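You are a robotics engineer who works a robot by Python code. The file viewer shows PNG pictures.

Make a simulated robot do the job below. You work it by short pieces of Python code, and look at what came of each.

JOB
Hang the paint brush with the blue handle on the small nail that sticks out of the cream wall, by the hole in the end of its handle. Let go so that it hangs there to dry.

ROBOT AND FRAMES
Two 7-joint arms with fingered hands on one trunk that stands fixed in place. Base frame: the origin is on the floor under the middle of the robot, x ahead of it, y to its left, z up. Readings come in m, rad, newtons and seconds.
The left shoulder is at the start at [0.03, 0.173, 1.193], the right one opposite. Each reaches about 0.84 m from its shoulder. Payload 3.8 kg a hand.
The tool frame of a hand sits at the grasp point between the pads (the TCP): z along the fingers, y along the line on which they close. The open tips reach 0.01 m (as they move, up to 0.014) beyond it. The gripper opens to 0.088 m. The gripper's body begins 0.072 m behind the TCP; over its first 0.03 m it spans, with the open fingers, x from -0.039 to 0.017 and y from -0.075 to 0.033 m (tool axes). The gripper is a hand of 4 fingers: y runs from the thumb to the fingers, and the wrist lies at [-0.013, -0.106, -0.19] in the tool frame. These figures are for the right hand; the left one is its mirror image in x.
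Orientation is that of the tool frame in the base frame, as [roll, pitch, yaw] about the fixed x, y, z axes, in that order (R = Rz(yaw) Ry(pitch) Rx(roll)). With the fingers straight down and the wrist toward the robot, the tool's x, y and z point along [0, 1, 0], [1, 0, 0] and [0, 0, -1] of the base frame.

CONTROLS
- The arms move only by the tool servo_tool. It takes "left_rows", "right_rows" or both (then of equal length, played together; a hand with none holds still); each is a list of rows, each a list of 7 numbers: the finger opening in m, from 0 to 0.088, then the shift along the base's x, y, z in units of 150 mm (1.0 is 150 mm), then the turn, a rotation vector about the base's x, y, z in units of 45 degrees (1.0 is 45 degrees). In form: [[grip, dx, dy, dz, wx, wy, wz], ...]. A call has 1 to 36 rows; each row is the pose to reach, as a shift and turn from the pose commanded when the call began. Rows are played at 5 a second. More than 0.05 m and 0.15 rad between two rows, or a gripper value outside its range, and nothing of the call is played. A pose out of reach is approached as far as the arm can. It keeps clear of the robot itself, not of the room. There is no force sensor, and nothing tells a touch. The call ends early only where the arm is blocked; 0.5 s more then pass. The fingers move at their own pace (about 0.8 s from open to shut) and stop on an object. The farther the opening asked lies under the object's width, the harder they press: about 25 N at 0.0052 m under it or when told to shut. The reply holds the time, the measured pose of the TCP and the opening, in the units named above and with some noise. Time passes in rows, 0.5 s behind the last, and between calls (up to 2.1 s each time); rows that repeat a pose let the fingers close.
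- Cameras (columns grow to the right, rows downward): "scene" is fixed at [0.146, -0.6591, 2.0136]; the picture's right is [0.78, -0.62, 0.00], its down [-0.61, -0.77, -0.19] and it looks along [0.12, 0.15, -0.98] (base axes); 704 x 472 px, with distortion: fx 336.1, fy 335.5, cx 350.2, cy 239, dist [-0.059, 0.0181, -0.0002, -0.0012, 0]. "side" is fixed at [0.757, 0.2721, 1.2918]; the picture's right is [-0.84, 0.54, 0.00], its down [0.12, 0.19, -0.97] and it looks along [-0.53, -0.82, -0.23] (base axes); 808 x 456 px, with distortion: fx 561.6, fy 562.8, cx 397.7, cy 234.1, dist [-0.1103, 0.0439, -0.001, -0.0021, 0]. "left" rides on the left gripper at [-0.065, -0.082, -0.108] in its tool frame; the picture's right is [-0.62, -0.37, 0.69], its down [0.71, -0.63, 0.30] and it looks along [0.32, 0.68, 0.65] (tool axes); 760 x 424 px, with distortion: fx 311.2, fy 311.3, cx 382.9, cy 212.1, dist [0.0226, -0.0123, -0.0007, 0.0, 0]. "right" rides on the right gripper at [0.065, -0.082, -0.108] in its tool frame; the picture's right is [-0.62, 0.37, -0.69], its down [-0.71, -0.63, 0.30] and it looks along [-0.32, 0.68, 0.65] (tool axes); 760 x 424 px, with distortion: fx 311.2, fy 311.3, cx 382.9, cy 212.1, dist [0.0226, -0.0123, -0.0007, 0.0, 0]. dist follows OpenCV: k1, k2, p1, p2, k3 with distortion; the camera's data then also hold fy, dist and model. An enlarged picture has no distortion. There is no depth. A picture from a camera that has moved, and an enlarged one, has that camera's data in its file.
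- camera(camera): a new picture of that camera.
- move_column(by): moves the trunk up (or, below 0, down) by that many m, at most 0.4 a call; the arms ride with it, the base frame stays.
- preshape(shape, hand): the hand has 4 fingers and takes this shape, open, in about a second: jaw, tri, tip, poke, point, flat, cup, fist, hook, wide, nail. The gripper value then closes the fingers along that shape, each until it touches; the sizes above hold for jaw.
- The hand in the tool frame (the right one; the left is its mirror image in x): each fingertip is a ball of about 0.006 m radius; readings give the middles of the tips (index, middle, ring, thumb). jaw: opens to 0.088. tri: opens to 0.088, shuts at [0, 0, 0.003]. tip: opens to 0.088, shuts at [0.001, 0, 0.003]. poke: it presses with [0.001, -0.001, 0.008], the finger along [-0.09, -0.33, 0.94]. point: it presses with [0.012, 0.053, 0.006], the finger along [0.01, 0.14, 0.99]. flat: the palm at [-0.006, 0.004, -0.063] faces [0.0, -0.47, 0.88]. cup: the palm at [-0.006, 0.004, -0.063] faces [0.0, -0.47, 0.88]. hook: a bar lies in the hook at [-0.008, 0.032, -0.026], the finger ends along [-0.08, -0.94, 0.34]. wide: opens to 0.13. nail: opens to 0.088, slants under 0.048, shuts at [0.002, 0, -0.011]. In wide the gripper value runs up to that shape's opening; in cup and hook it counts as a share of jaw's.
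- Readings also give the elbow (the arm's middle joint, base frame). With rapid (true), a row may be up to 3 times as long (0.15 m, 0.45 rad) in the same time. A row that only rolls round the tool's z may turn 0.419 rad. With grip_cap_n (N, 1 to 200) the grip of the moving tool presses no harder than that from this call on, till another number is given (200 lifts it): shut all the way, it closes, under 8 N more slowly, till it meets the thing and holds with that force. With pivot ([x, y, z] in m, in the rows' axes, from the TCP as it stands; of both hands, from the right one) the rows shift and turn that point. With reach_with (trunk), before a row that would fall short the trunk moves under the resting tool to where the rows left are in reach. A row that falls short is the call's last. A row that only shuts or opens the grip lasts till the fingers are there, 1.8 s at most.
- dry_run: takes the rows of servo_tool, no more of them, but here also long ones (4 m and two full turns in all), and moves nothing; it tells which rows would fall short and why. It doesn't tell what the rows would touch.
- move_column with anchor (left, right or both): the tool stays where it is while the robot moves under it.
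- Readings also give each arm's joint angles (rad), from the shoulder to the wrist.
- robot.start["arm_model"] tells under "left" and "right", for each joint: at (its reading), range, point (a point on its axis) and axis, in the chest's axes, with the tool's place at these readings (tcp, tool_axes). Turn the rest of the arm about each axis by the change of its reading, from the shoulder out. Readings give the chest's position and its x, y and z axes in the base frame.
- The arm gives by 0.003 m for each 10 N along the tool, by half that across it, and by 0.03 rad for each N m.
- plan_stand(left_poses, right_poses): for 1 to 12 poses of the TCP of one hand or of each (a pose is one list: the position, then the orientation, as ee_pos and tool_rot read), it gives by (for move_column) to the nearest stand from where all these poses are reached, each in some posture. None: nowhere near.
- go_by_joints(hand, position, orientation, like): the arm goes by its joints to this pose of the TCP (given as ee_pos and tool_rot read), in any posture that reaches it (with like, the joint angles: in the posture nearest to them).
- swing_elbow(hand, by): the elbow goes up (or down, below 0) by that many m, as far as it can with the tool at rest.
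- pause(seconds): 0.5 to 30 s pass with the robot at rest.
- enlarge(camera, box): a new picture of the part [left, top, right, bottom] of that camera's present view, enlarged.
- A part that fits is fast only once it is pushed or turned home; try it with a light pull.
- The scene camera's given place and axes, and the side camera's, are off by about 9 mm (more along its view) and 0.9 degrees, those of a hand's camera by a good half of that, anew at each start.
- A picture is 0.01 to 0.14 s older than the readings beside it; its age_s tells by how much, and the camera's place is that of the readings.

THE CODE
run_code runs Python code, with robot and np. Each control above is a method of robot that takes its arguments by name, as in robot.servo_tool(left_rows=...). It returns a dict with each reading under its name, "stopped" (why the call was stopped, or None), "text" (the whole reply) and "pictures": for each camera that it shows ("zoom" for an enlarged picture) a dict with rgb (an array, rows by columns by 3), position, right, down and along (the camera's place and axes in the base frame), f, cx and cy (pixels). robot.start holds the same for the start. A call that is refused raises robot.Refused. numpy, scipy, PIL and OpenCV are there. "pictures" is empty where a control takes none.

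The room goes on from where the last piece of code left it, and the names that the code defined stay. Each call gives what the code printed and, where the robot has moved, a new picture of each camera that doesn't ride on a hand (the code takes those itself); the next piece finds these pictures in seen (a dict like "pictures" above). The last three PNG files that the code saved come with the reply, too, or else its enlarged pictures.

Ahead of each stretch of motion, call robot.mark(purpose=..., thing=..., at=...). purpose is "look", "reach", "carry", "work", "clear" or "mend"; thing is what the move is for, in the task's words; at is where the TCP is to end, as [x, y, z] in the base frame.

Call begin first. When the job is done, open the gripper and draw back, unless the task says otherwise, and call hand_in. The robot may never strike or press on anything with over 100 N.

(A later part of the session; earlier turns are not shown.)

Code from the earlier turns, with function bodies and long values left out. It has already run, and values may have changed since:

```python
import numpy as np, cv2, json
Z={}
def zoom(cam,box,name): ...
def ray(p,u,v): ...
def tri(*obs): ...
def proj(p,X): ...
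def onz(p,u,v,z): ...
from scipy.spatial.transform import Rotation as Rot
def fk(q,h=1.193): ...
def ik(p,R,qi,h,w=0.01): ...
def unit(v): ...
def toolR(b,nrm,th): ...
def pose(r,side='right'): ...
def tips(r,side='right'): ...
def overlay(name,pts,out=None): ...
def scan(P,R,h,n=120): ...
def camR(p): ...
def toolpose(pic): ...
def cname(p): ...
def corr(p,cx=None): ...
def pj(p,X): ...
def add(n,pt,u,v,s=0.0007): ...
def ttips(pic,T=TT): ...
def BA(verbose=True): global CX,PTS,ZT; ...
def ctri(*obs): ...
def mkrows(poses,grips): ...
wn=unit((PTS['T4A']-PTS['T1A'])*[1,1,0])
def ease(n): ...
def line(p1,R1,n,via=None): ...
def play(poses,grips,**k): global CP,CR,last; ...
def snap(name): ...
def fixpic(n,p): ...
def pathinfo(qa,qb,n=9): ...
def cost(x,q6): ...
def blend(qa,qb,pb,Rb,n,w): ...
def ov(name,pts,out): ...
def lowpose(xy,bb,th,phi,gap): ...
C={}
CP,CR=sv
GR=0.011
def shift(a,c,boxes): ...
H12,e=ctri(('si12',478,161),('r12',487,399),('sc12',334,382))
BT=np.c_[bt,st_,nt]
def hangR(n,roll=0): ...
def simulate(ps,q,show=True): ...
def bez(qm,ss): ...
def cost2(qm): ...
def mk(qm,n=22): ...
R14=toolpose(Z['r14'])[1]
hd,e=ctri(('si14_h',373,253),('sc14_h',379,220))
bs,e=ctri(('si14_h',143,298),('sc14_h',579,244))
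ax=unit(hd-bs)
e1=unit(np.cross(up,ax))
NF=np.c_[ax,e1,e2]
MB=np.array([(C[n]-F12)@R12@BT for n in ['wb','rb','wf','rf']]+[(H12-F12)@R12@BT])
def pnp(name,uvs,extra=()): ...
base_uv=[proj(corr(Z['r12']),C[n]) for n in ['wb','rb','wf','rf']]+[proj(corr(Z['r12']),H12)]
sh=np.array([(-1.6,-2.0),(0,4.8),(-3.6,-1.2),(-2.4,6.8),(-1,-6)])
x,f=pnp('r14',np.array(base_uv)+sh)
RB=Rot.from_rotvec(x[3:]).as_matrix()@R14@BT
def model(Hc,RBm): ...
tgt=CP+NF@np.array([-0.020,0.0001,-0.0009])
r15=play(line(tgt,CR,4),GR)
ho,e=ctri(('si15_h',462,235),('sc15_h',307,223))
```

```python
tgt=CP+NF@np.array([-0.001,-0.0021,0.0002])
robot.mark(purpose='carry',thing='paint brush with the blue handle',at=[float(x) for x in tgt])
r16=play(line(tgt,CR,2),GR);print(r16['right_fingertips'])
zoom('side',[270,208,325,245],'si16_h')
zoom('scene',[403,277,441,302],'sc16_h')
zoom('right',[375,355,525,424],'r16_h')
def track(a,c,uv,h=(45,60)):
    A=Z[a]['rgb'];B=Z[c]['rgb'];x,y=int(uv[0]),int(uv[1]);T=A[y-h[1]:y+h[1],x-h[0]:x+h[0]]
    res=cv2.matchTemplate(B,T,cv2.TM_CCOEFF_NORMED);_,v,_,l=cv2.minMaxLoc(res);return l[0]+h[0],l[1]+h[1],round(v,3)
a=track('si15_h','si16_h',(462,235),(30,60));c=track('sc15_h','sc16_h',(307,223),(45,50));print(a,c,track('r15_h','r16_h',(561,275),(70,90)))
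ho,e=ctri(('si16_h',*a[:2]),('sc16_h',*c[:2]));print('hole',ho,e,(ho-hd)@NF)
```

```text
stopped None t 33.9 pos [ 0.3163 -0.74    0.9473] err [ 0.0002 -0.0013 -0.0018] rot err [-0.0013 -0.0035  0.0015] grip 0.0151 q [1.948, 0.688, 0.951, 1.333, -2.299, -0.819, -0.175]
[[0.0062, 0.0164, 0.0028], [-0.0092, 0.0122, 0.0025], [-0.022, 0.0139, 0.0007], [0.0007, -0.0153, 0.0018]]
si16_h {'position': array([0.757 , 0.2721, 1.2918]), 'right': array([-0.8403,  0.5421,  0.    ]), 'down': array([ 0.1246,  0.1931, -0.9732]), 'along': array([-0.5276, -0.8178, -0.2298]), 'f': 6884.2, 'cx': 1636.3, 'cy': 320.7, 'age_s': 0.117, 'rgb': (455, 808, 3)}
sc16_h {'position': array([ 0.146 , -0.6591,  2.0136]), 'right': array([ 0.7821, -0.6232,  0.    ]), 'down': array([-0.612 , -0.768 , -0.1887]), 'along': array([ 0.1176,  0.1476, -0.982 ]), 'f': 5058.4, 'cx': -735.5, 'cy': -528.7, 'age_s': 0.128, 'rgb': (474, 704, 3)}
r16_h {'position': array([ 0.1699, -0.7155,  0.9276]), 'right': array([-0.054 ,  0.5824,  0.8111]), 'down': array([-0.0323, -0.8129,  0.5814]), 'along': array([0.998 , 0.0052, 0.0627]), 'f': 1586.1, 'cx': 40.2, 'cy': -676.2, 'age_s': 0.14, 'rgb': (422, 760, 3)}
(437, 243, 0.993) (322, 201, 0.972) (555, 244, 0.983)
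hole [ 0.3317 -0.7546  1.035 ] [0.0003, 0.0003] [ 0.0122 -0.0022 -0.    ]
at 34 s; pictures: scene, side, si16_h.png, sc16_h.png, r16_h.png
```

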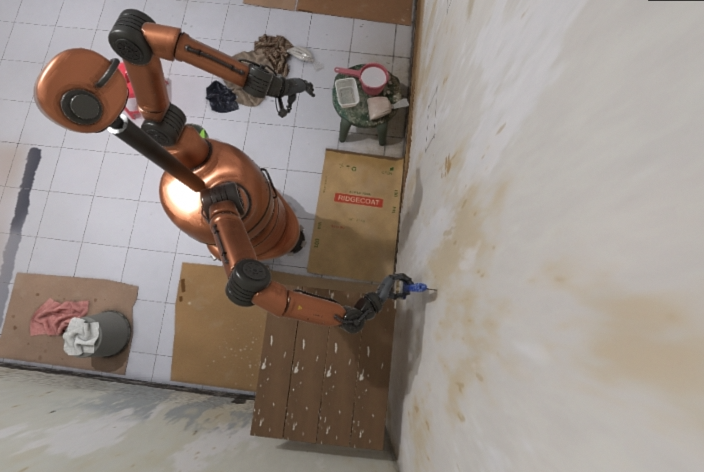

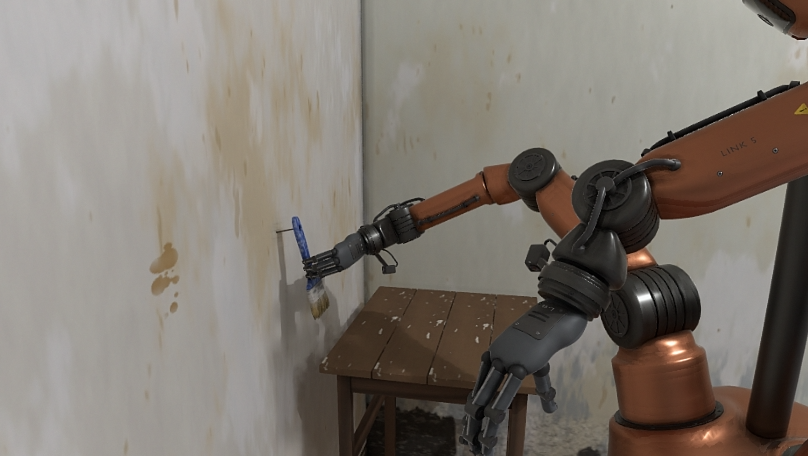

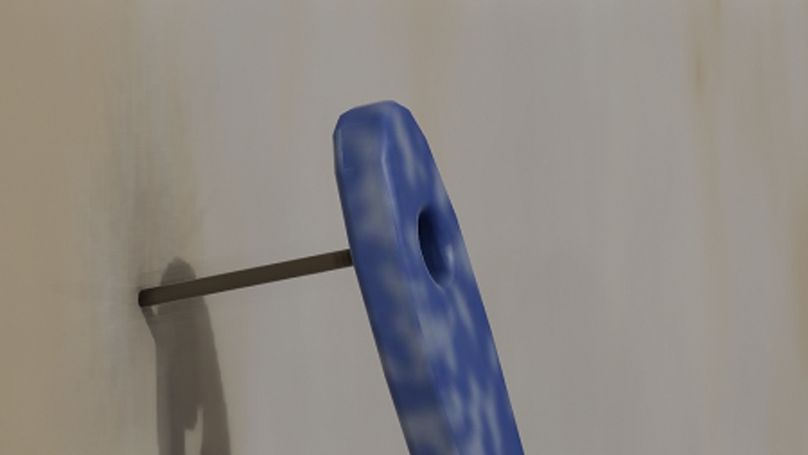

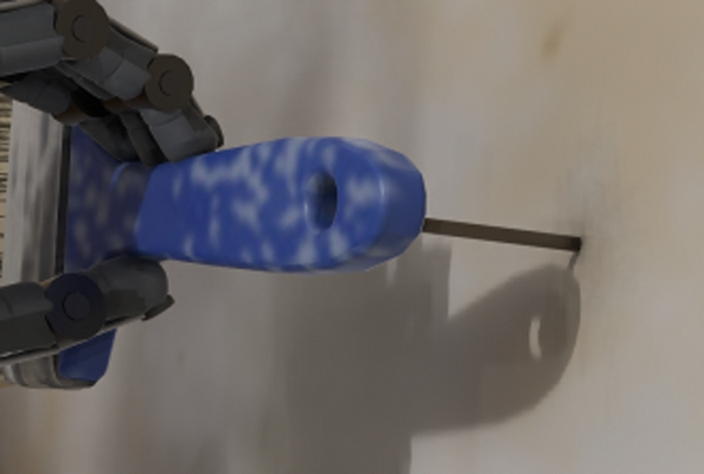

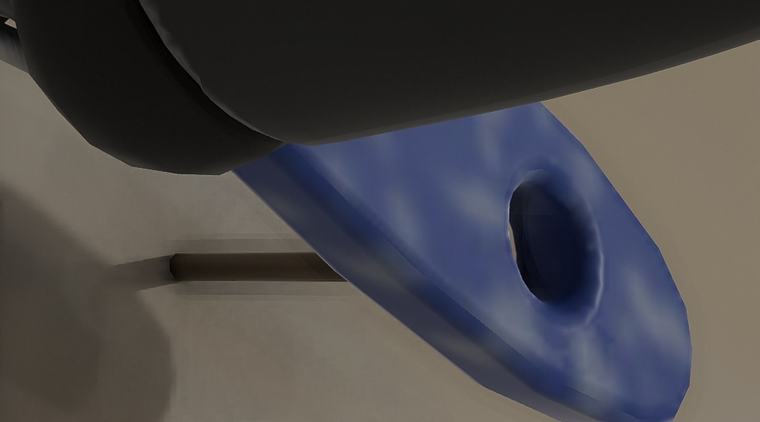

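```python
c0=CP.copy()
ps=[(c0+NF@np.array([a,l,0.0]),CR) for a,l in [(0,0.001),(-0.002,0.001),(-0.0045,0.001),(-0.007,0.001),(-0.009,0.001)]]
robot.mark(purpose='carry',thing='paint brush with the blue handle',at=[float(x) for x in ps[-1][0]])
r17=play(ps,GR);print(r17['right_fingertips'])
zoom('side',[270,208,325,245],'si17_h')
zoom('scene',[403,277,441,302],'sc17_h')
zoom('right',[375,355,525,424],'r17_h')
a=track('si15_h','si17_h',(462,235),(30,60));c=track('sc15_h','sc17_h',(307,223),(45,50));print(a,c,track('r15_h','r17_h',(561,275),(70,90)))
ho,e=ctri(('si17_h',*a[:2]),('sc17_h',*c[:2]));print('hole',ho,e,(ho-hd)@NF)
```

```text
stopped None t 35.4 pos [ 0.3218 -0.7461  0.9463] err [ 0.0002 -0.0006 -0.0007] rot err [-0.0013 -0.0035  0.0015] grip 0.0155 q [1.906, 0.707, 0.927, 1.285, -2.316, -0.826, -0.152]
[[0.0062, 0.0164, 0.0028], [-0.0092, 0.0122, 0.0025], [-0.0234, 0.0129, -0.0002], [0.0007, -0.0153, 0.0018]]
si17_h {'position': array([0.757 , 0.2721, 1.2918]), 'right': array([-0.8403,  0.5421,  0.    ]), 'down': array([ 0.1246,  0.1931, -0.9732]), 'along': array([-0.5276, -0.8178, -0.2298]), 'f': 6884.2, 'cx': 1636.3, 'cy': 320.7, 'age_s': 0.114, 'rgb': (455, 808, 3)}
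sc17_h {'position': array([ 0.146 , -0.6591,  2.0136]), 'right': array([ 0.7821, -0.6232,  0.    ]), 'down': array([-0.612 , -0.768 , -0.1887]), 'along': array([ 0.1176,  0.1476, -0.982 ]), 'f': 5058.4, 'cx': -735.5, 'cy': -528.7, 'age_s': 0.125, 'rgb': (474, 704, 3)}
r17_h {'position': array([ 0.1755, -0.7243,  0.9247]), 'right': array([-0.0545,  0.5812,  0.812 ]), 'down': array([-0.0307, -0.8138,  0.5804]), 'along': array([0.9981, 0.0067, 0.0622]), 'f': 1586.1, 'cx': 40.2, 'cy': -676.2, 'age_s': 0.137, 'rgb': (422, 760, 3)}
(392, 252, 0.99) (362, 213, 0.973) (559, 251, 0.795)
hole [ 0.3367 -0.7613  1.0327] [0.0002, 0.0002] [ 0.0036 -0.0009 -0.0003]
at 35 s; pictures: scene, side, si17_h.png, sc17_h.png, r17_h.png
```

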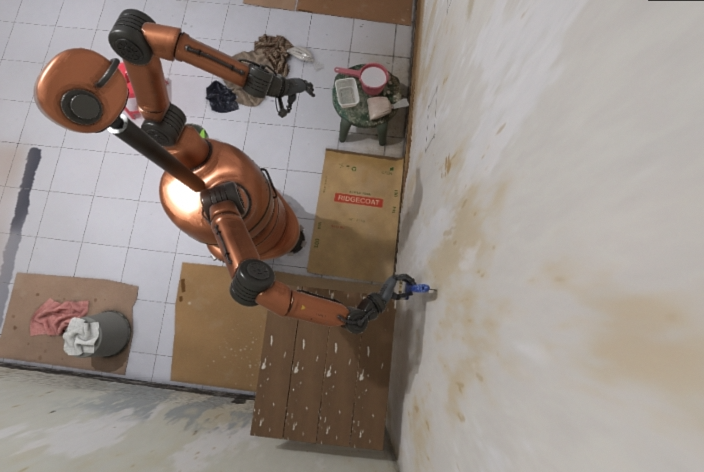

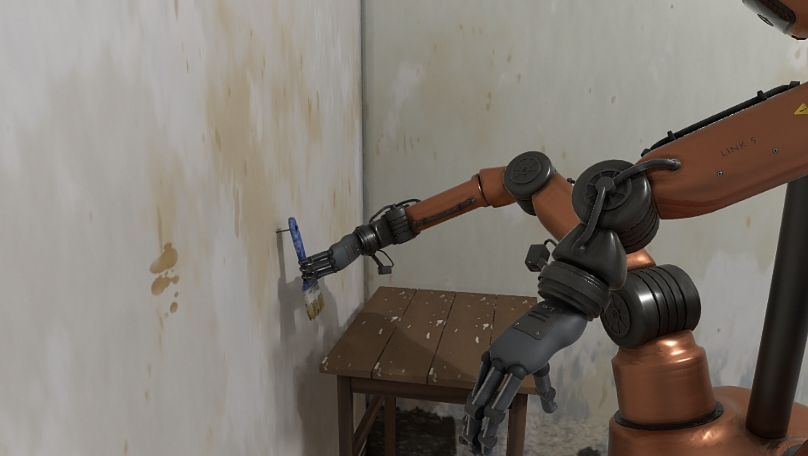

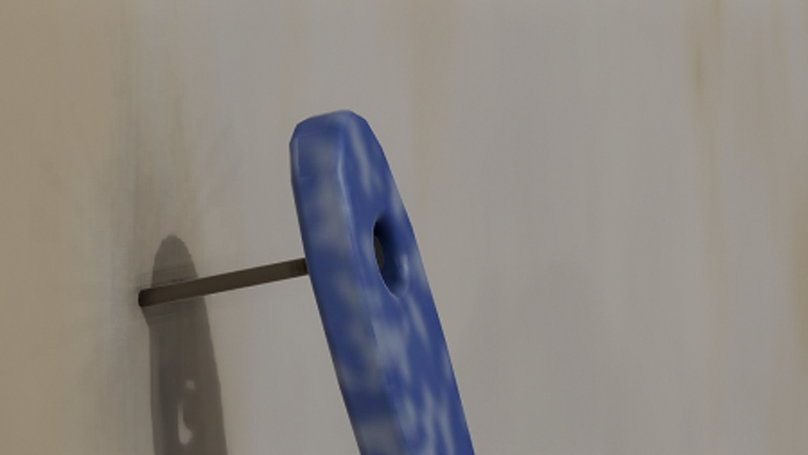

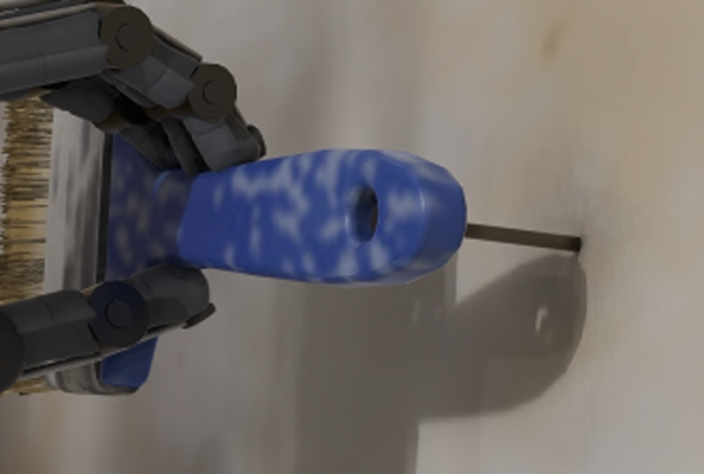

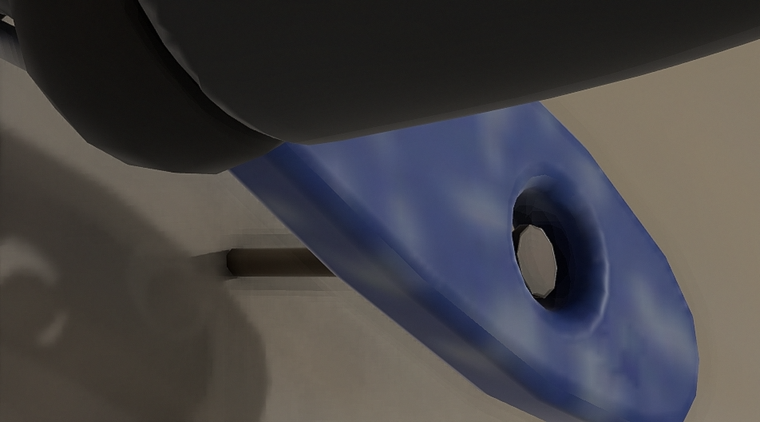

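```python
c0=CP.copy();R0_=CR.copy();h0=ho.copy()
# sign of the turn that brings the brush's normal to the horizontal
sg=1 if (Rot.from_rotvec(e1*0.1).apply(ax))[2]<ax[2] else -1
sched=[(-0.003,0,0.0003),(-0.007,0,0.0003),(-0.011,1,0.0002),(-0.015,3.5,-0.0003),(-0.0185,6.5,-0.001),(-0.021,9.5,-0.0018),(-0.0225,11.5,-0.0024),(-0.023,12.5,-0.0028)]
ps=[]
for a,ang,dn in sched:
    Rr=Rot.from_rotvec(sg*e1*np.radians(ang)).as_matrix()
    h=h0+NF@np.array([a,0.0003,dn]);ps.append((h+Rr@(c0-h0),Rr@R0_))
p,R=ps[-1];T=p+np.array(r17['right_fingertips'])@R.T
print('tip centres from wall',(T-bs)@wn,'hole front from wall',(h-bs)@wn, 'normal',R@R14.T@RB[:,2])
d=robot.dry_run(right_rows=mkrows(ps,GR));print(d['text']);assert 'every row' in d['text'] and ((T-bs)@wn).min()>0.011
robot.mark(purpose='carry',thing='paint brush with the blue handle',at=[float(x) for x in p])
r18=play(ps,GR);print(r18['right_fingertips'])
zoom('side',[262,205,322,325],'si18')
zoom('side',[262,208,317,245],'si18_h')
zoom('scene',[408,277,446,302],'sc18_h')
zoom('right',[400,355,550,424],'r18_h')
```

```text
tip centres from wall [0.0238 0.0219 0.0227 0.0233] hole front from wall 0.022587550881726474 normal [-0.7159  0.6975  0.0312]
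every row is in reach
right fingertips at the last pose, as now bent (base frame): [[0.363, -0.764, 0.929], [0.363, -0.768, 0.944], [0.362, -0.767, 0.959], [0.342, -0.787, 0.936]]
stopped None t 37.4 pos [ 0.3507 -0.7739  0.9362] err [ 0.0002  0.0005 -0.0001] rot err [ 0.0007 -0.0026  0.0002] grip 0.0156 q [1.841, 0.915, 1.023, 1.14, -2.313, -0.796, -0.382]
[[0.0047, 0.0162, 0.003], [-0.0092, 0.0122, 0.0025], [-0.0234, 0.0129, -0.0002], [0.0017, -0.0146, 0.0026]]
si18 {'position': array([0.757 , 0.2721, 1.2918]), 'right': array([-0.8403,  0.5421,  0.    ]), 'down': array([ 0.1246,  0.1931, -0.9732]), 'along': array([-0.5276, -0.8178, -0.2298]), 'f': 2119.4, 'cx': 804.9, 'cy': 109.9, 'age_s': 0.127, 'rgb': (455, 808, 3)}
si18_h {'position': array([0.757 , 0.2721, 1.2918]), 'right': array([-0.8403,  0.5421,  0.    ]), 'down': array([ 0.1246,  0.1931, -0.9732]), 'along': array([-0.5276, -0.8178, -0.2298]), 'f': 6884.2, 'cx': 1734.9, 'cy': 320.7, 'age_s': 0.127, 'rgb': (455, 808, 3)}
sc18_h {'position': array([ 0.146 , -0.6591,  2.0136]), 'right': array([ 0.7821, -0.6232,  0.    ]), 'down': array([-0.612 , -0.768 , -0.1887]), 'along': array([ 0.1176,  0.1476, -0.982 ]), 'f': 5058.4, 'cx': -811.6, 'cy': -529.4, 'age_s': 0.137, 'rgb': (474, 704, 3)}
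r18_h {'position': array([ 0.2104, -0.7561,  0.8871]), 'right': array([-0.172 ,  0.6975,  0.6955]), 'down': array([-0.1336, -0.7161,  0.6851]), 'along': array([0.976 , 0.025 , 0.2165]), 'f': 1588.7, 'cx': -86.7, 'cy': -678.0, 'age_s': 0.117, 'rgb': (422, 760, 3)}
at 37 s; pictures: scene, side, si18_h.png, sc18_h.png, r18_h.png
```

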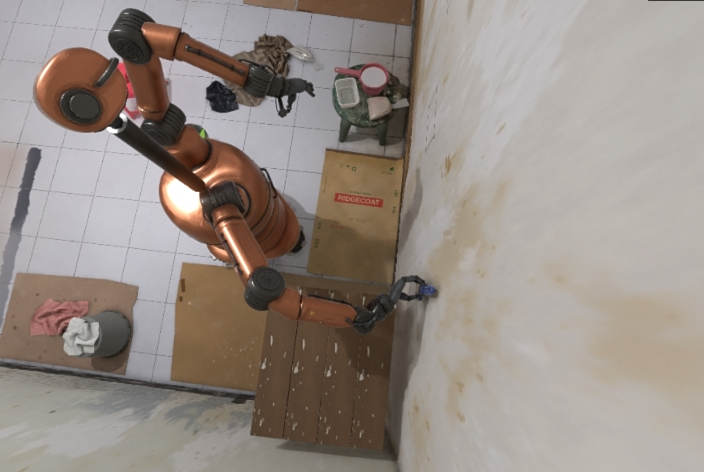

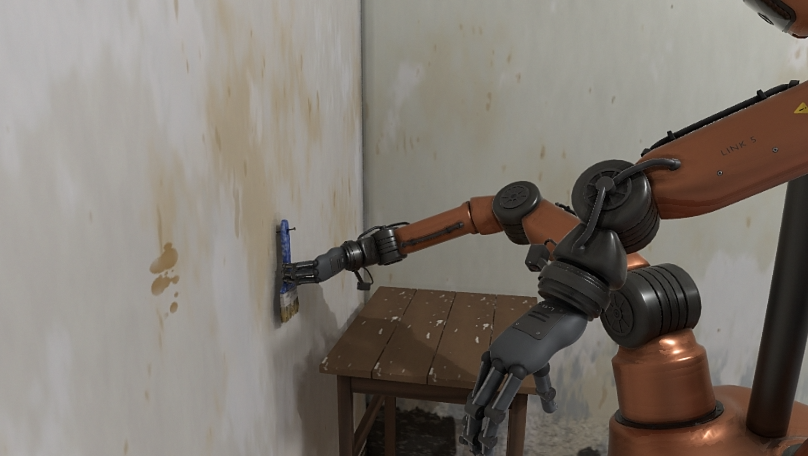

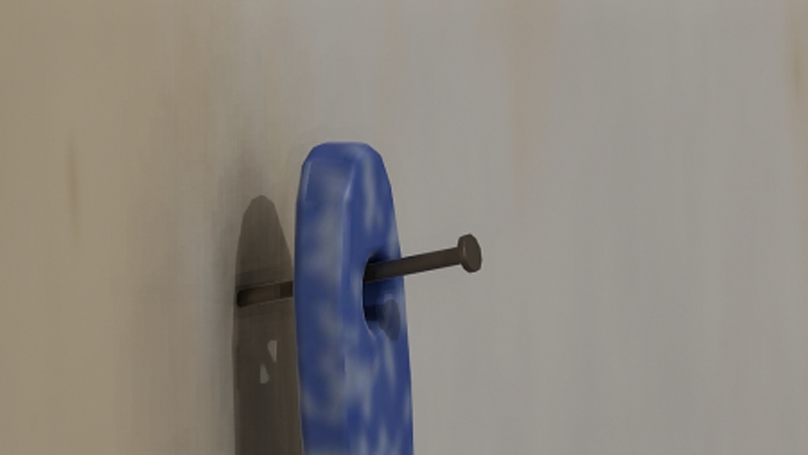

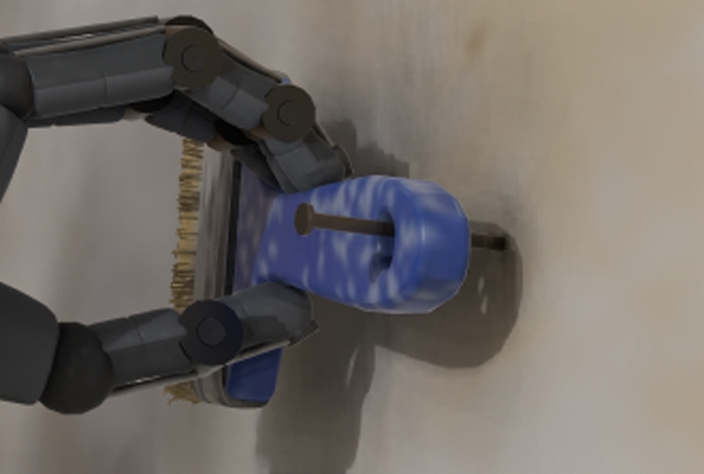

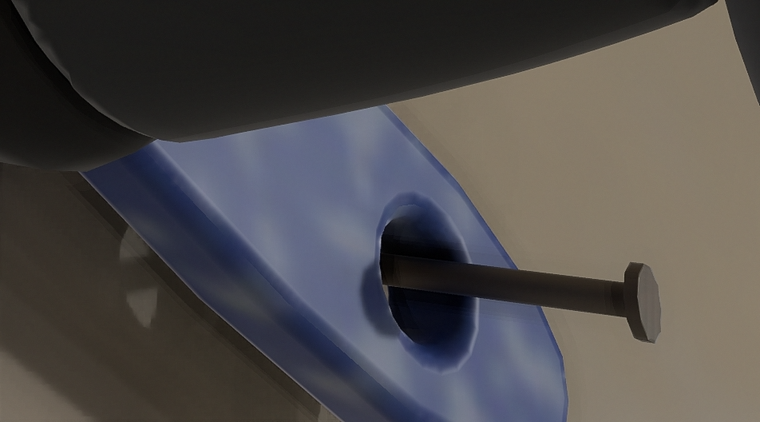

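```python
c0=CP.copy();back=c0+0.14*wn+np.array([0,0.02,0.01])
ps=[(c0,CR)]*4+line(back,CR,8,via=c0+0.08*wn)
gs=[0.021,0.027,0.037,0.05]+list(np.linspace(0.058,0.088,8))
d=robot.dry_run(right_rows=mkrows(ps,gs));print(d['text']);assert 'every row' in d['text']
robot.mark(purpose='clear',thing='paint brush with the blue handle',at=[float(x) for x in back])
r19=play(ps,gs)
snap('r19')
zoom('side',[250,205,330,330],'si19')
zoom('side',[262,208,317,245],'si19_h')
```

```text
every row is in reach
right fingertips at the last pose, as now bent (base frame): [[0.264, -0.646, 0.94], [0.263, -0.649, 0.954], [0.263, -0.648, 0.969], [0.242, -0.668, 0.945]]
stopped None t 41.7 pos [ 0.2533 -0.6552  0.9464] err [0.0022 0.0006 0.0001] rot err [ 0.0021 -0.0024 -0.0028] grip 0.0875 q [2.267, 0.524, 0.96, 1.854, -1.794, -1.009, -0.888]
si19 {'position': array([0.757 , 0.2721, 1.2918]), 'right': array([-0.8403,  0.5421,  0.    ]), 'down': array([ 0.1246,  0.1931, -0.9732]), 'along': array([-0.5276, -0.8178, -0.2298]), 'f': 2032.1, 'cx': 796.1, 'cy': 105.4, 'age_s': 0.119, 'rgb': (455, 808, 3)}
si19_h {'position': array([0.757 , 0.2721, 1.2918]), 'right': array([-0.8403,  0.5421,  0.    ]), 'down': array([ 0.1246,  0.1931, -0.9732]), 'along': array([-0.5276, -0.8178, -0.2298]), 'f': 6884.2, 'cx': 1734.9, 'cy': 320.7, 'age_s': 0.119, 'rgb': (455, 808, 3)}
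at 42 s; pictures: scene, side, r19.png, si19.png, si19_h.png
```

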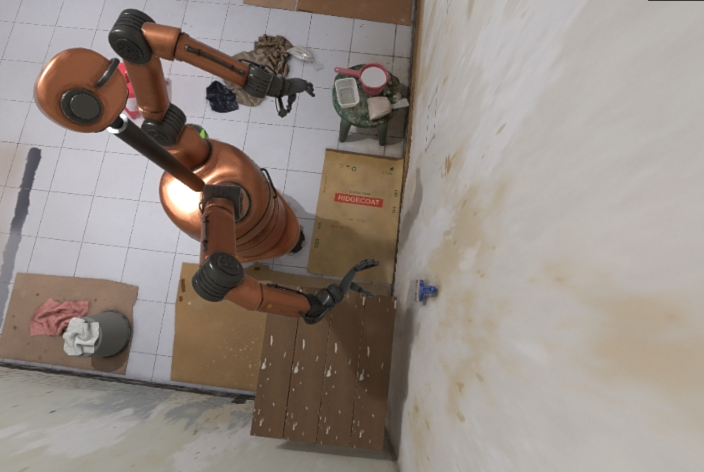

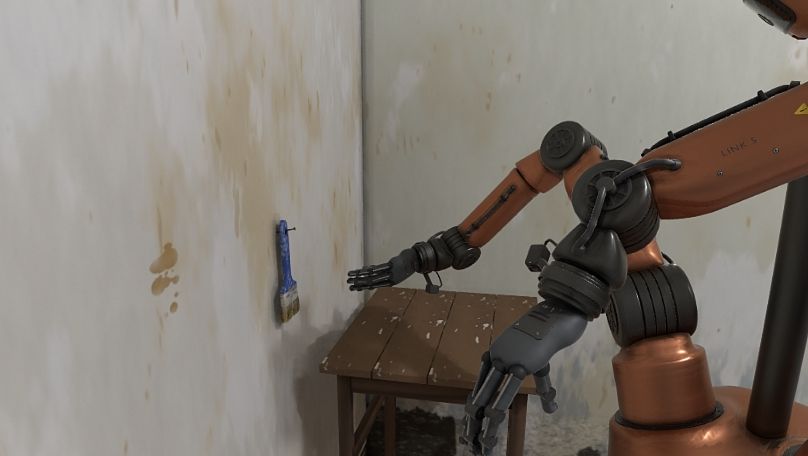

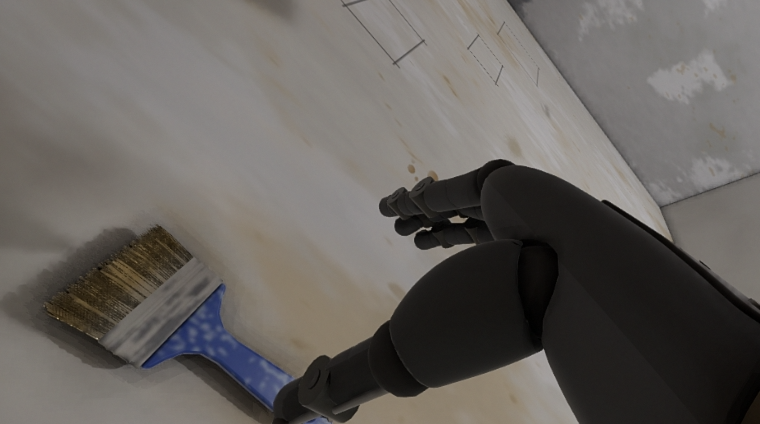

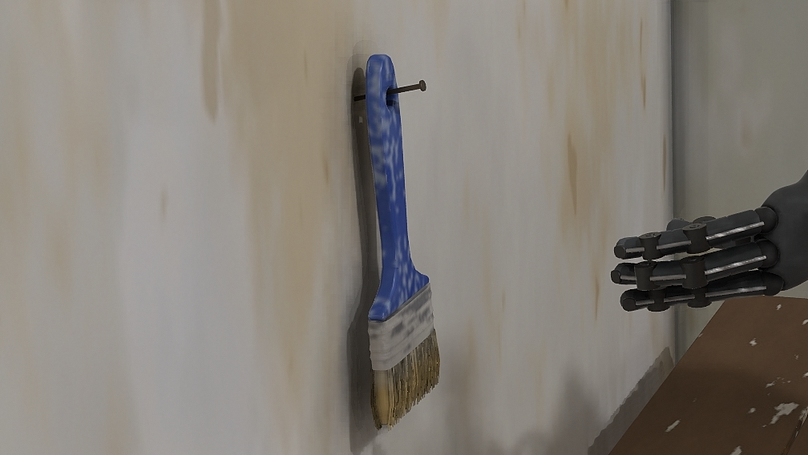

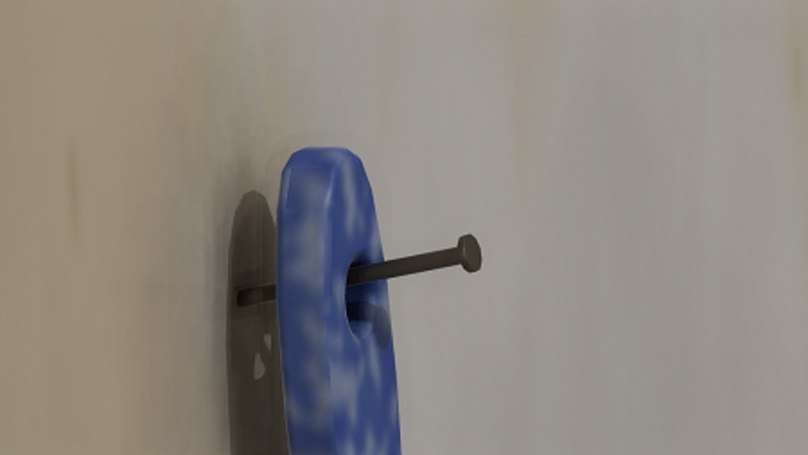

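```python
robot.pause(seconds=2.0)
zoom('side',[250,205,330,330],'si20')
shift('si19','si20',[(360,50,430,130),(365,300,440,420)])
```

```text
si20 {'position': array([0.757 , 0.2721, 1.2918]), 'right': array([-0.8403,  0.5421,  0.    ]), 'down': array([ 0.1246,  0.1931, -0.9732]), 'along': array([-0.5276, -0.8178, -0.2298]), 'f': 2032.1, 'cx': 796.1, 'cy': 105.4, 'age_s': 0.115, 'rgb': (455, 808, 3)}
(360, 50) 0 0 1.0
(365, 300) 0 0 1.0
at 44 s; pictures: scene, side, si20.png
```

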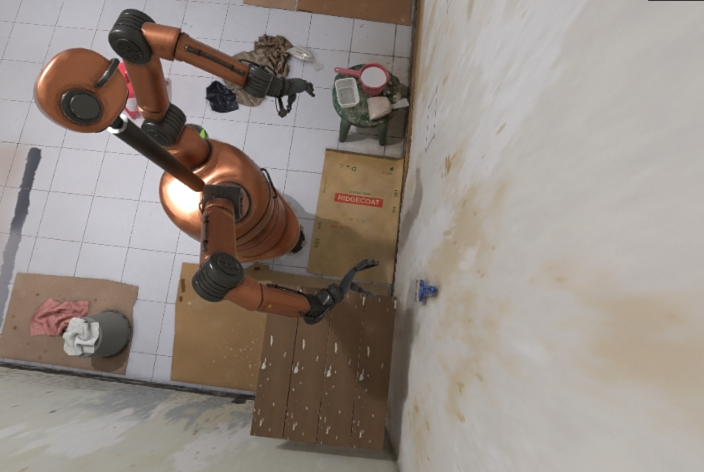

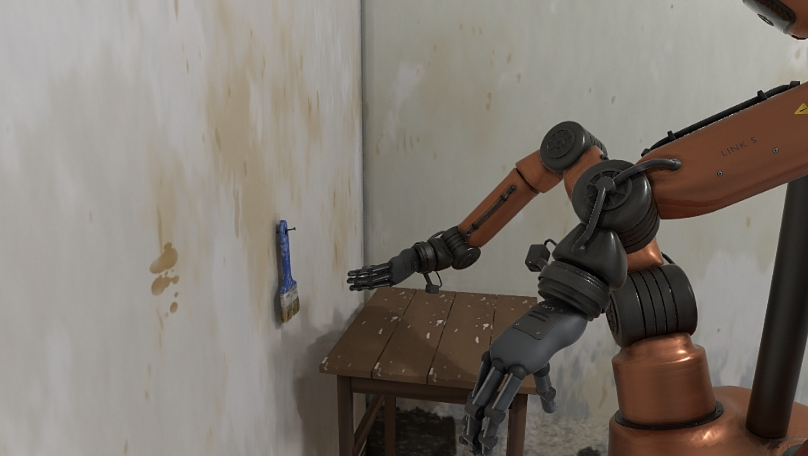

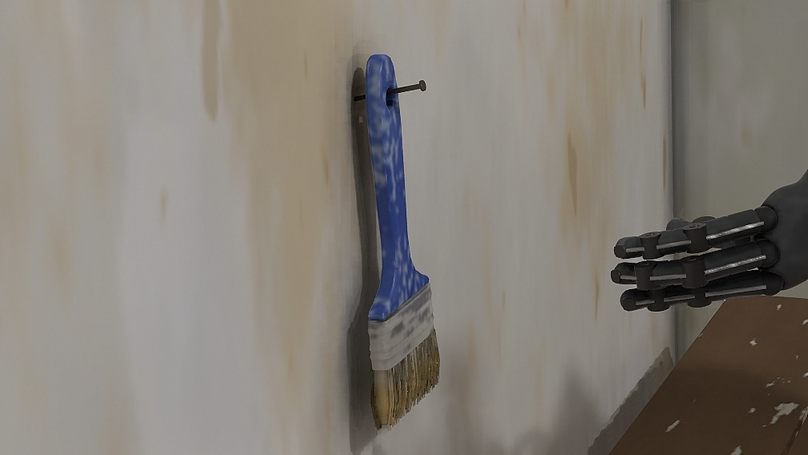

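Request:
hand_in()

```text
Handed in.
```

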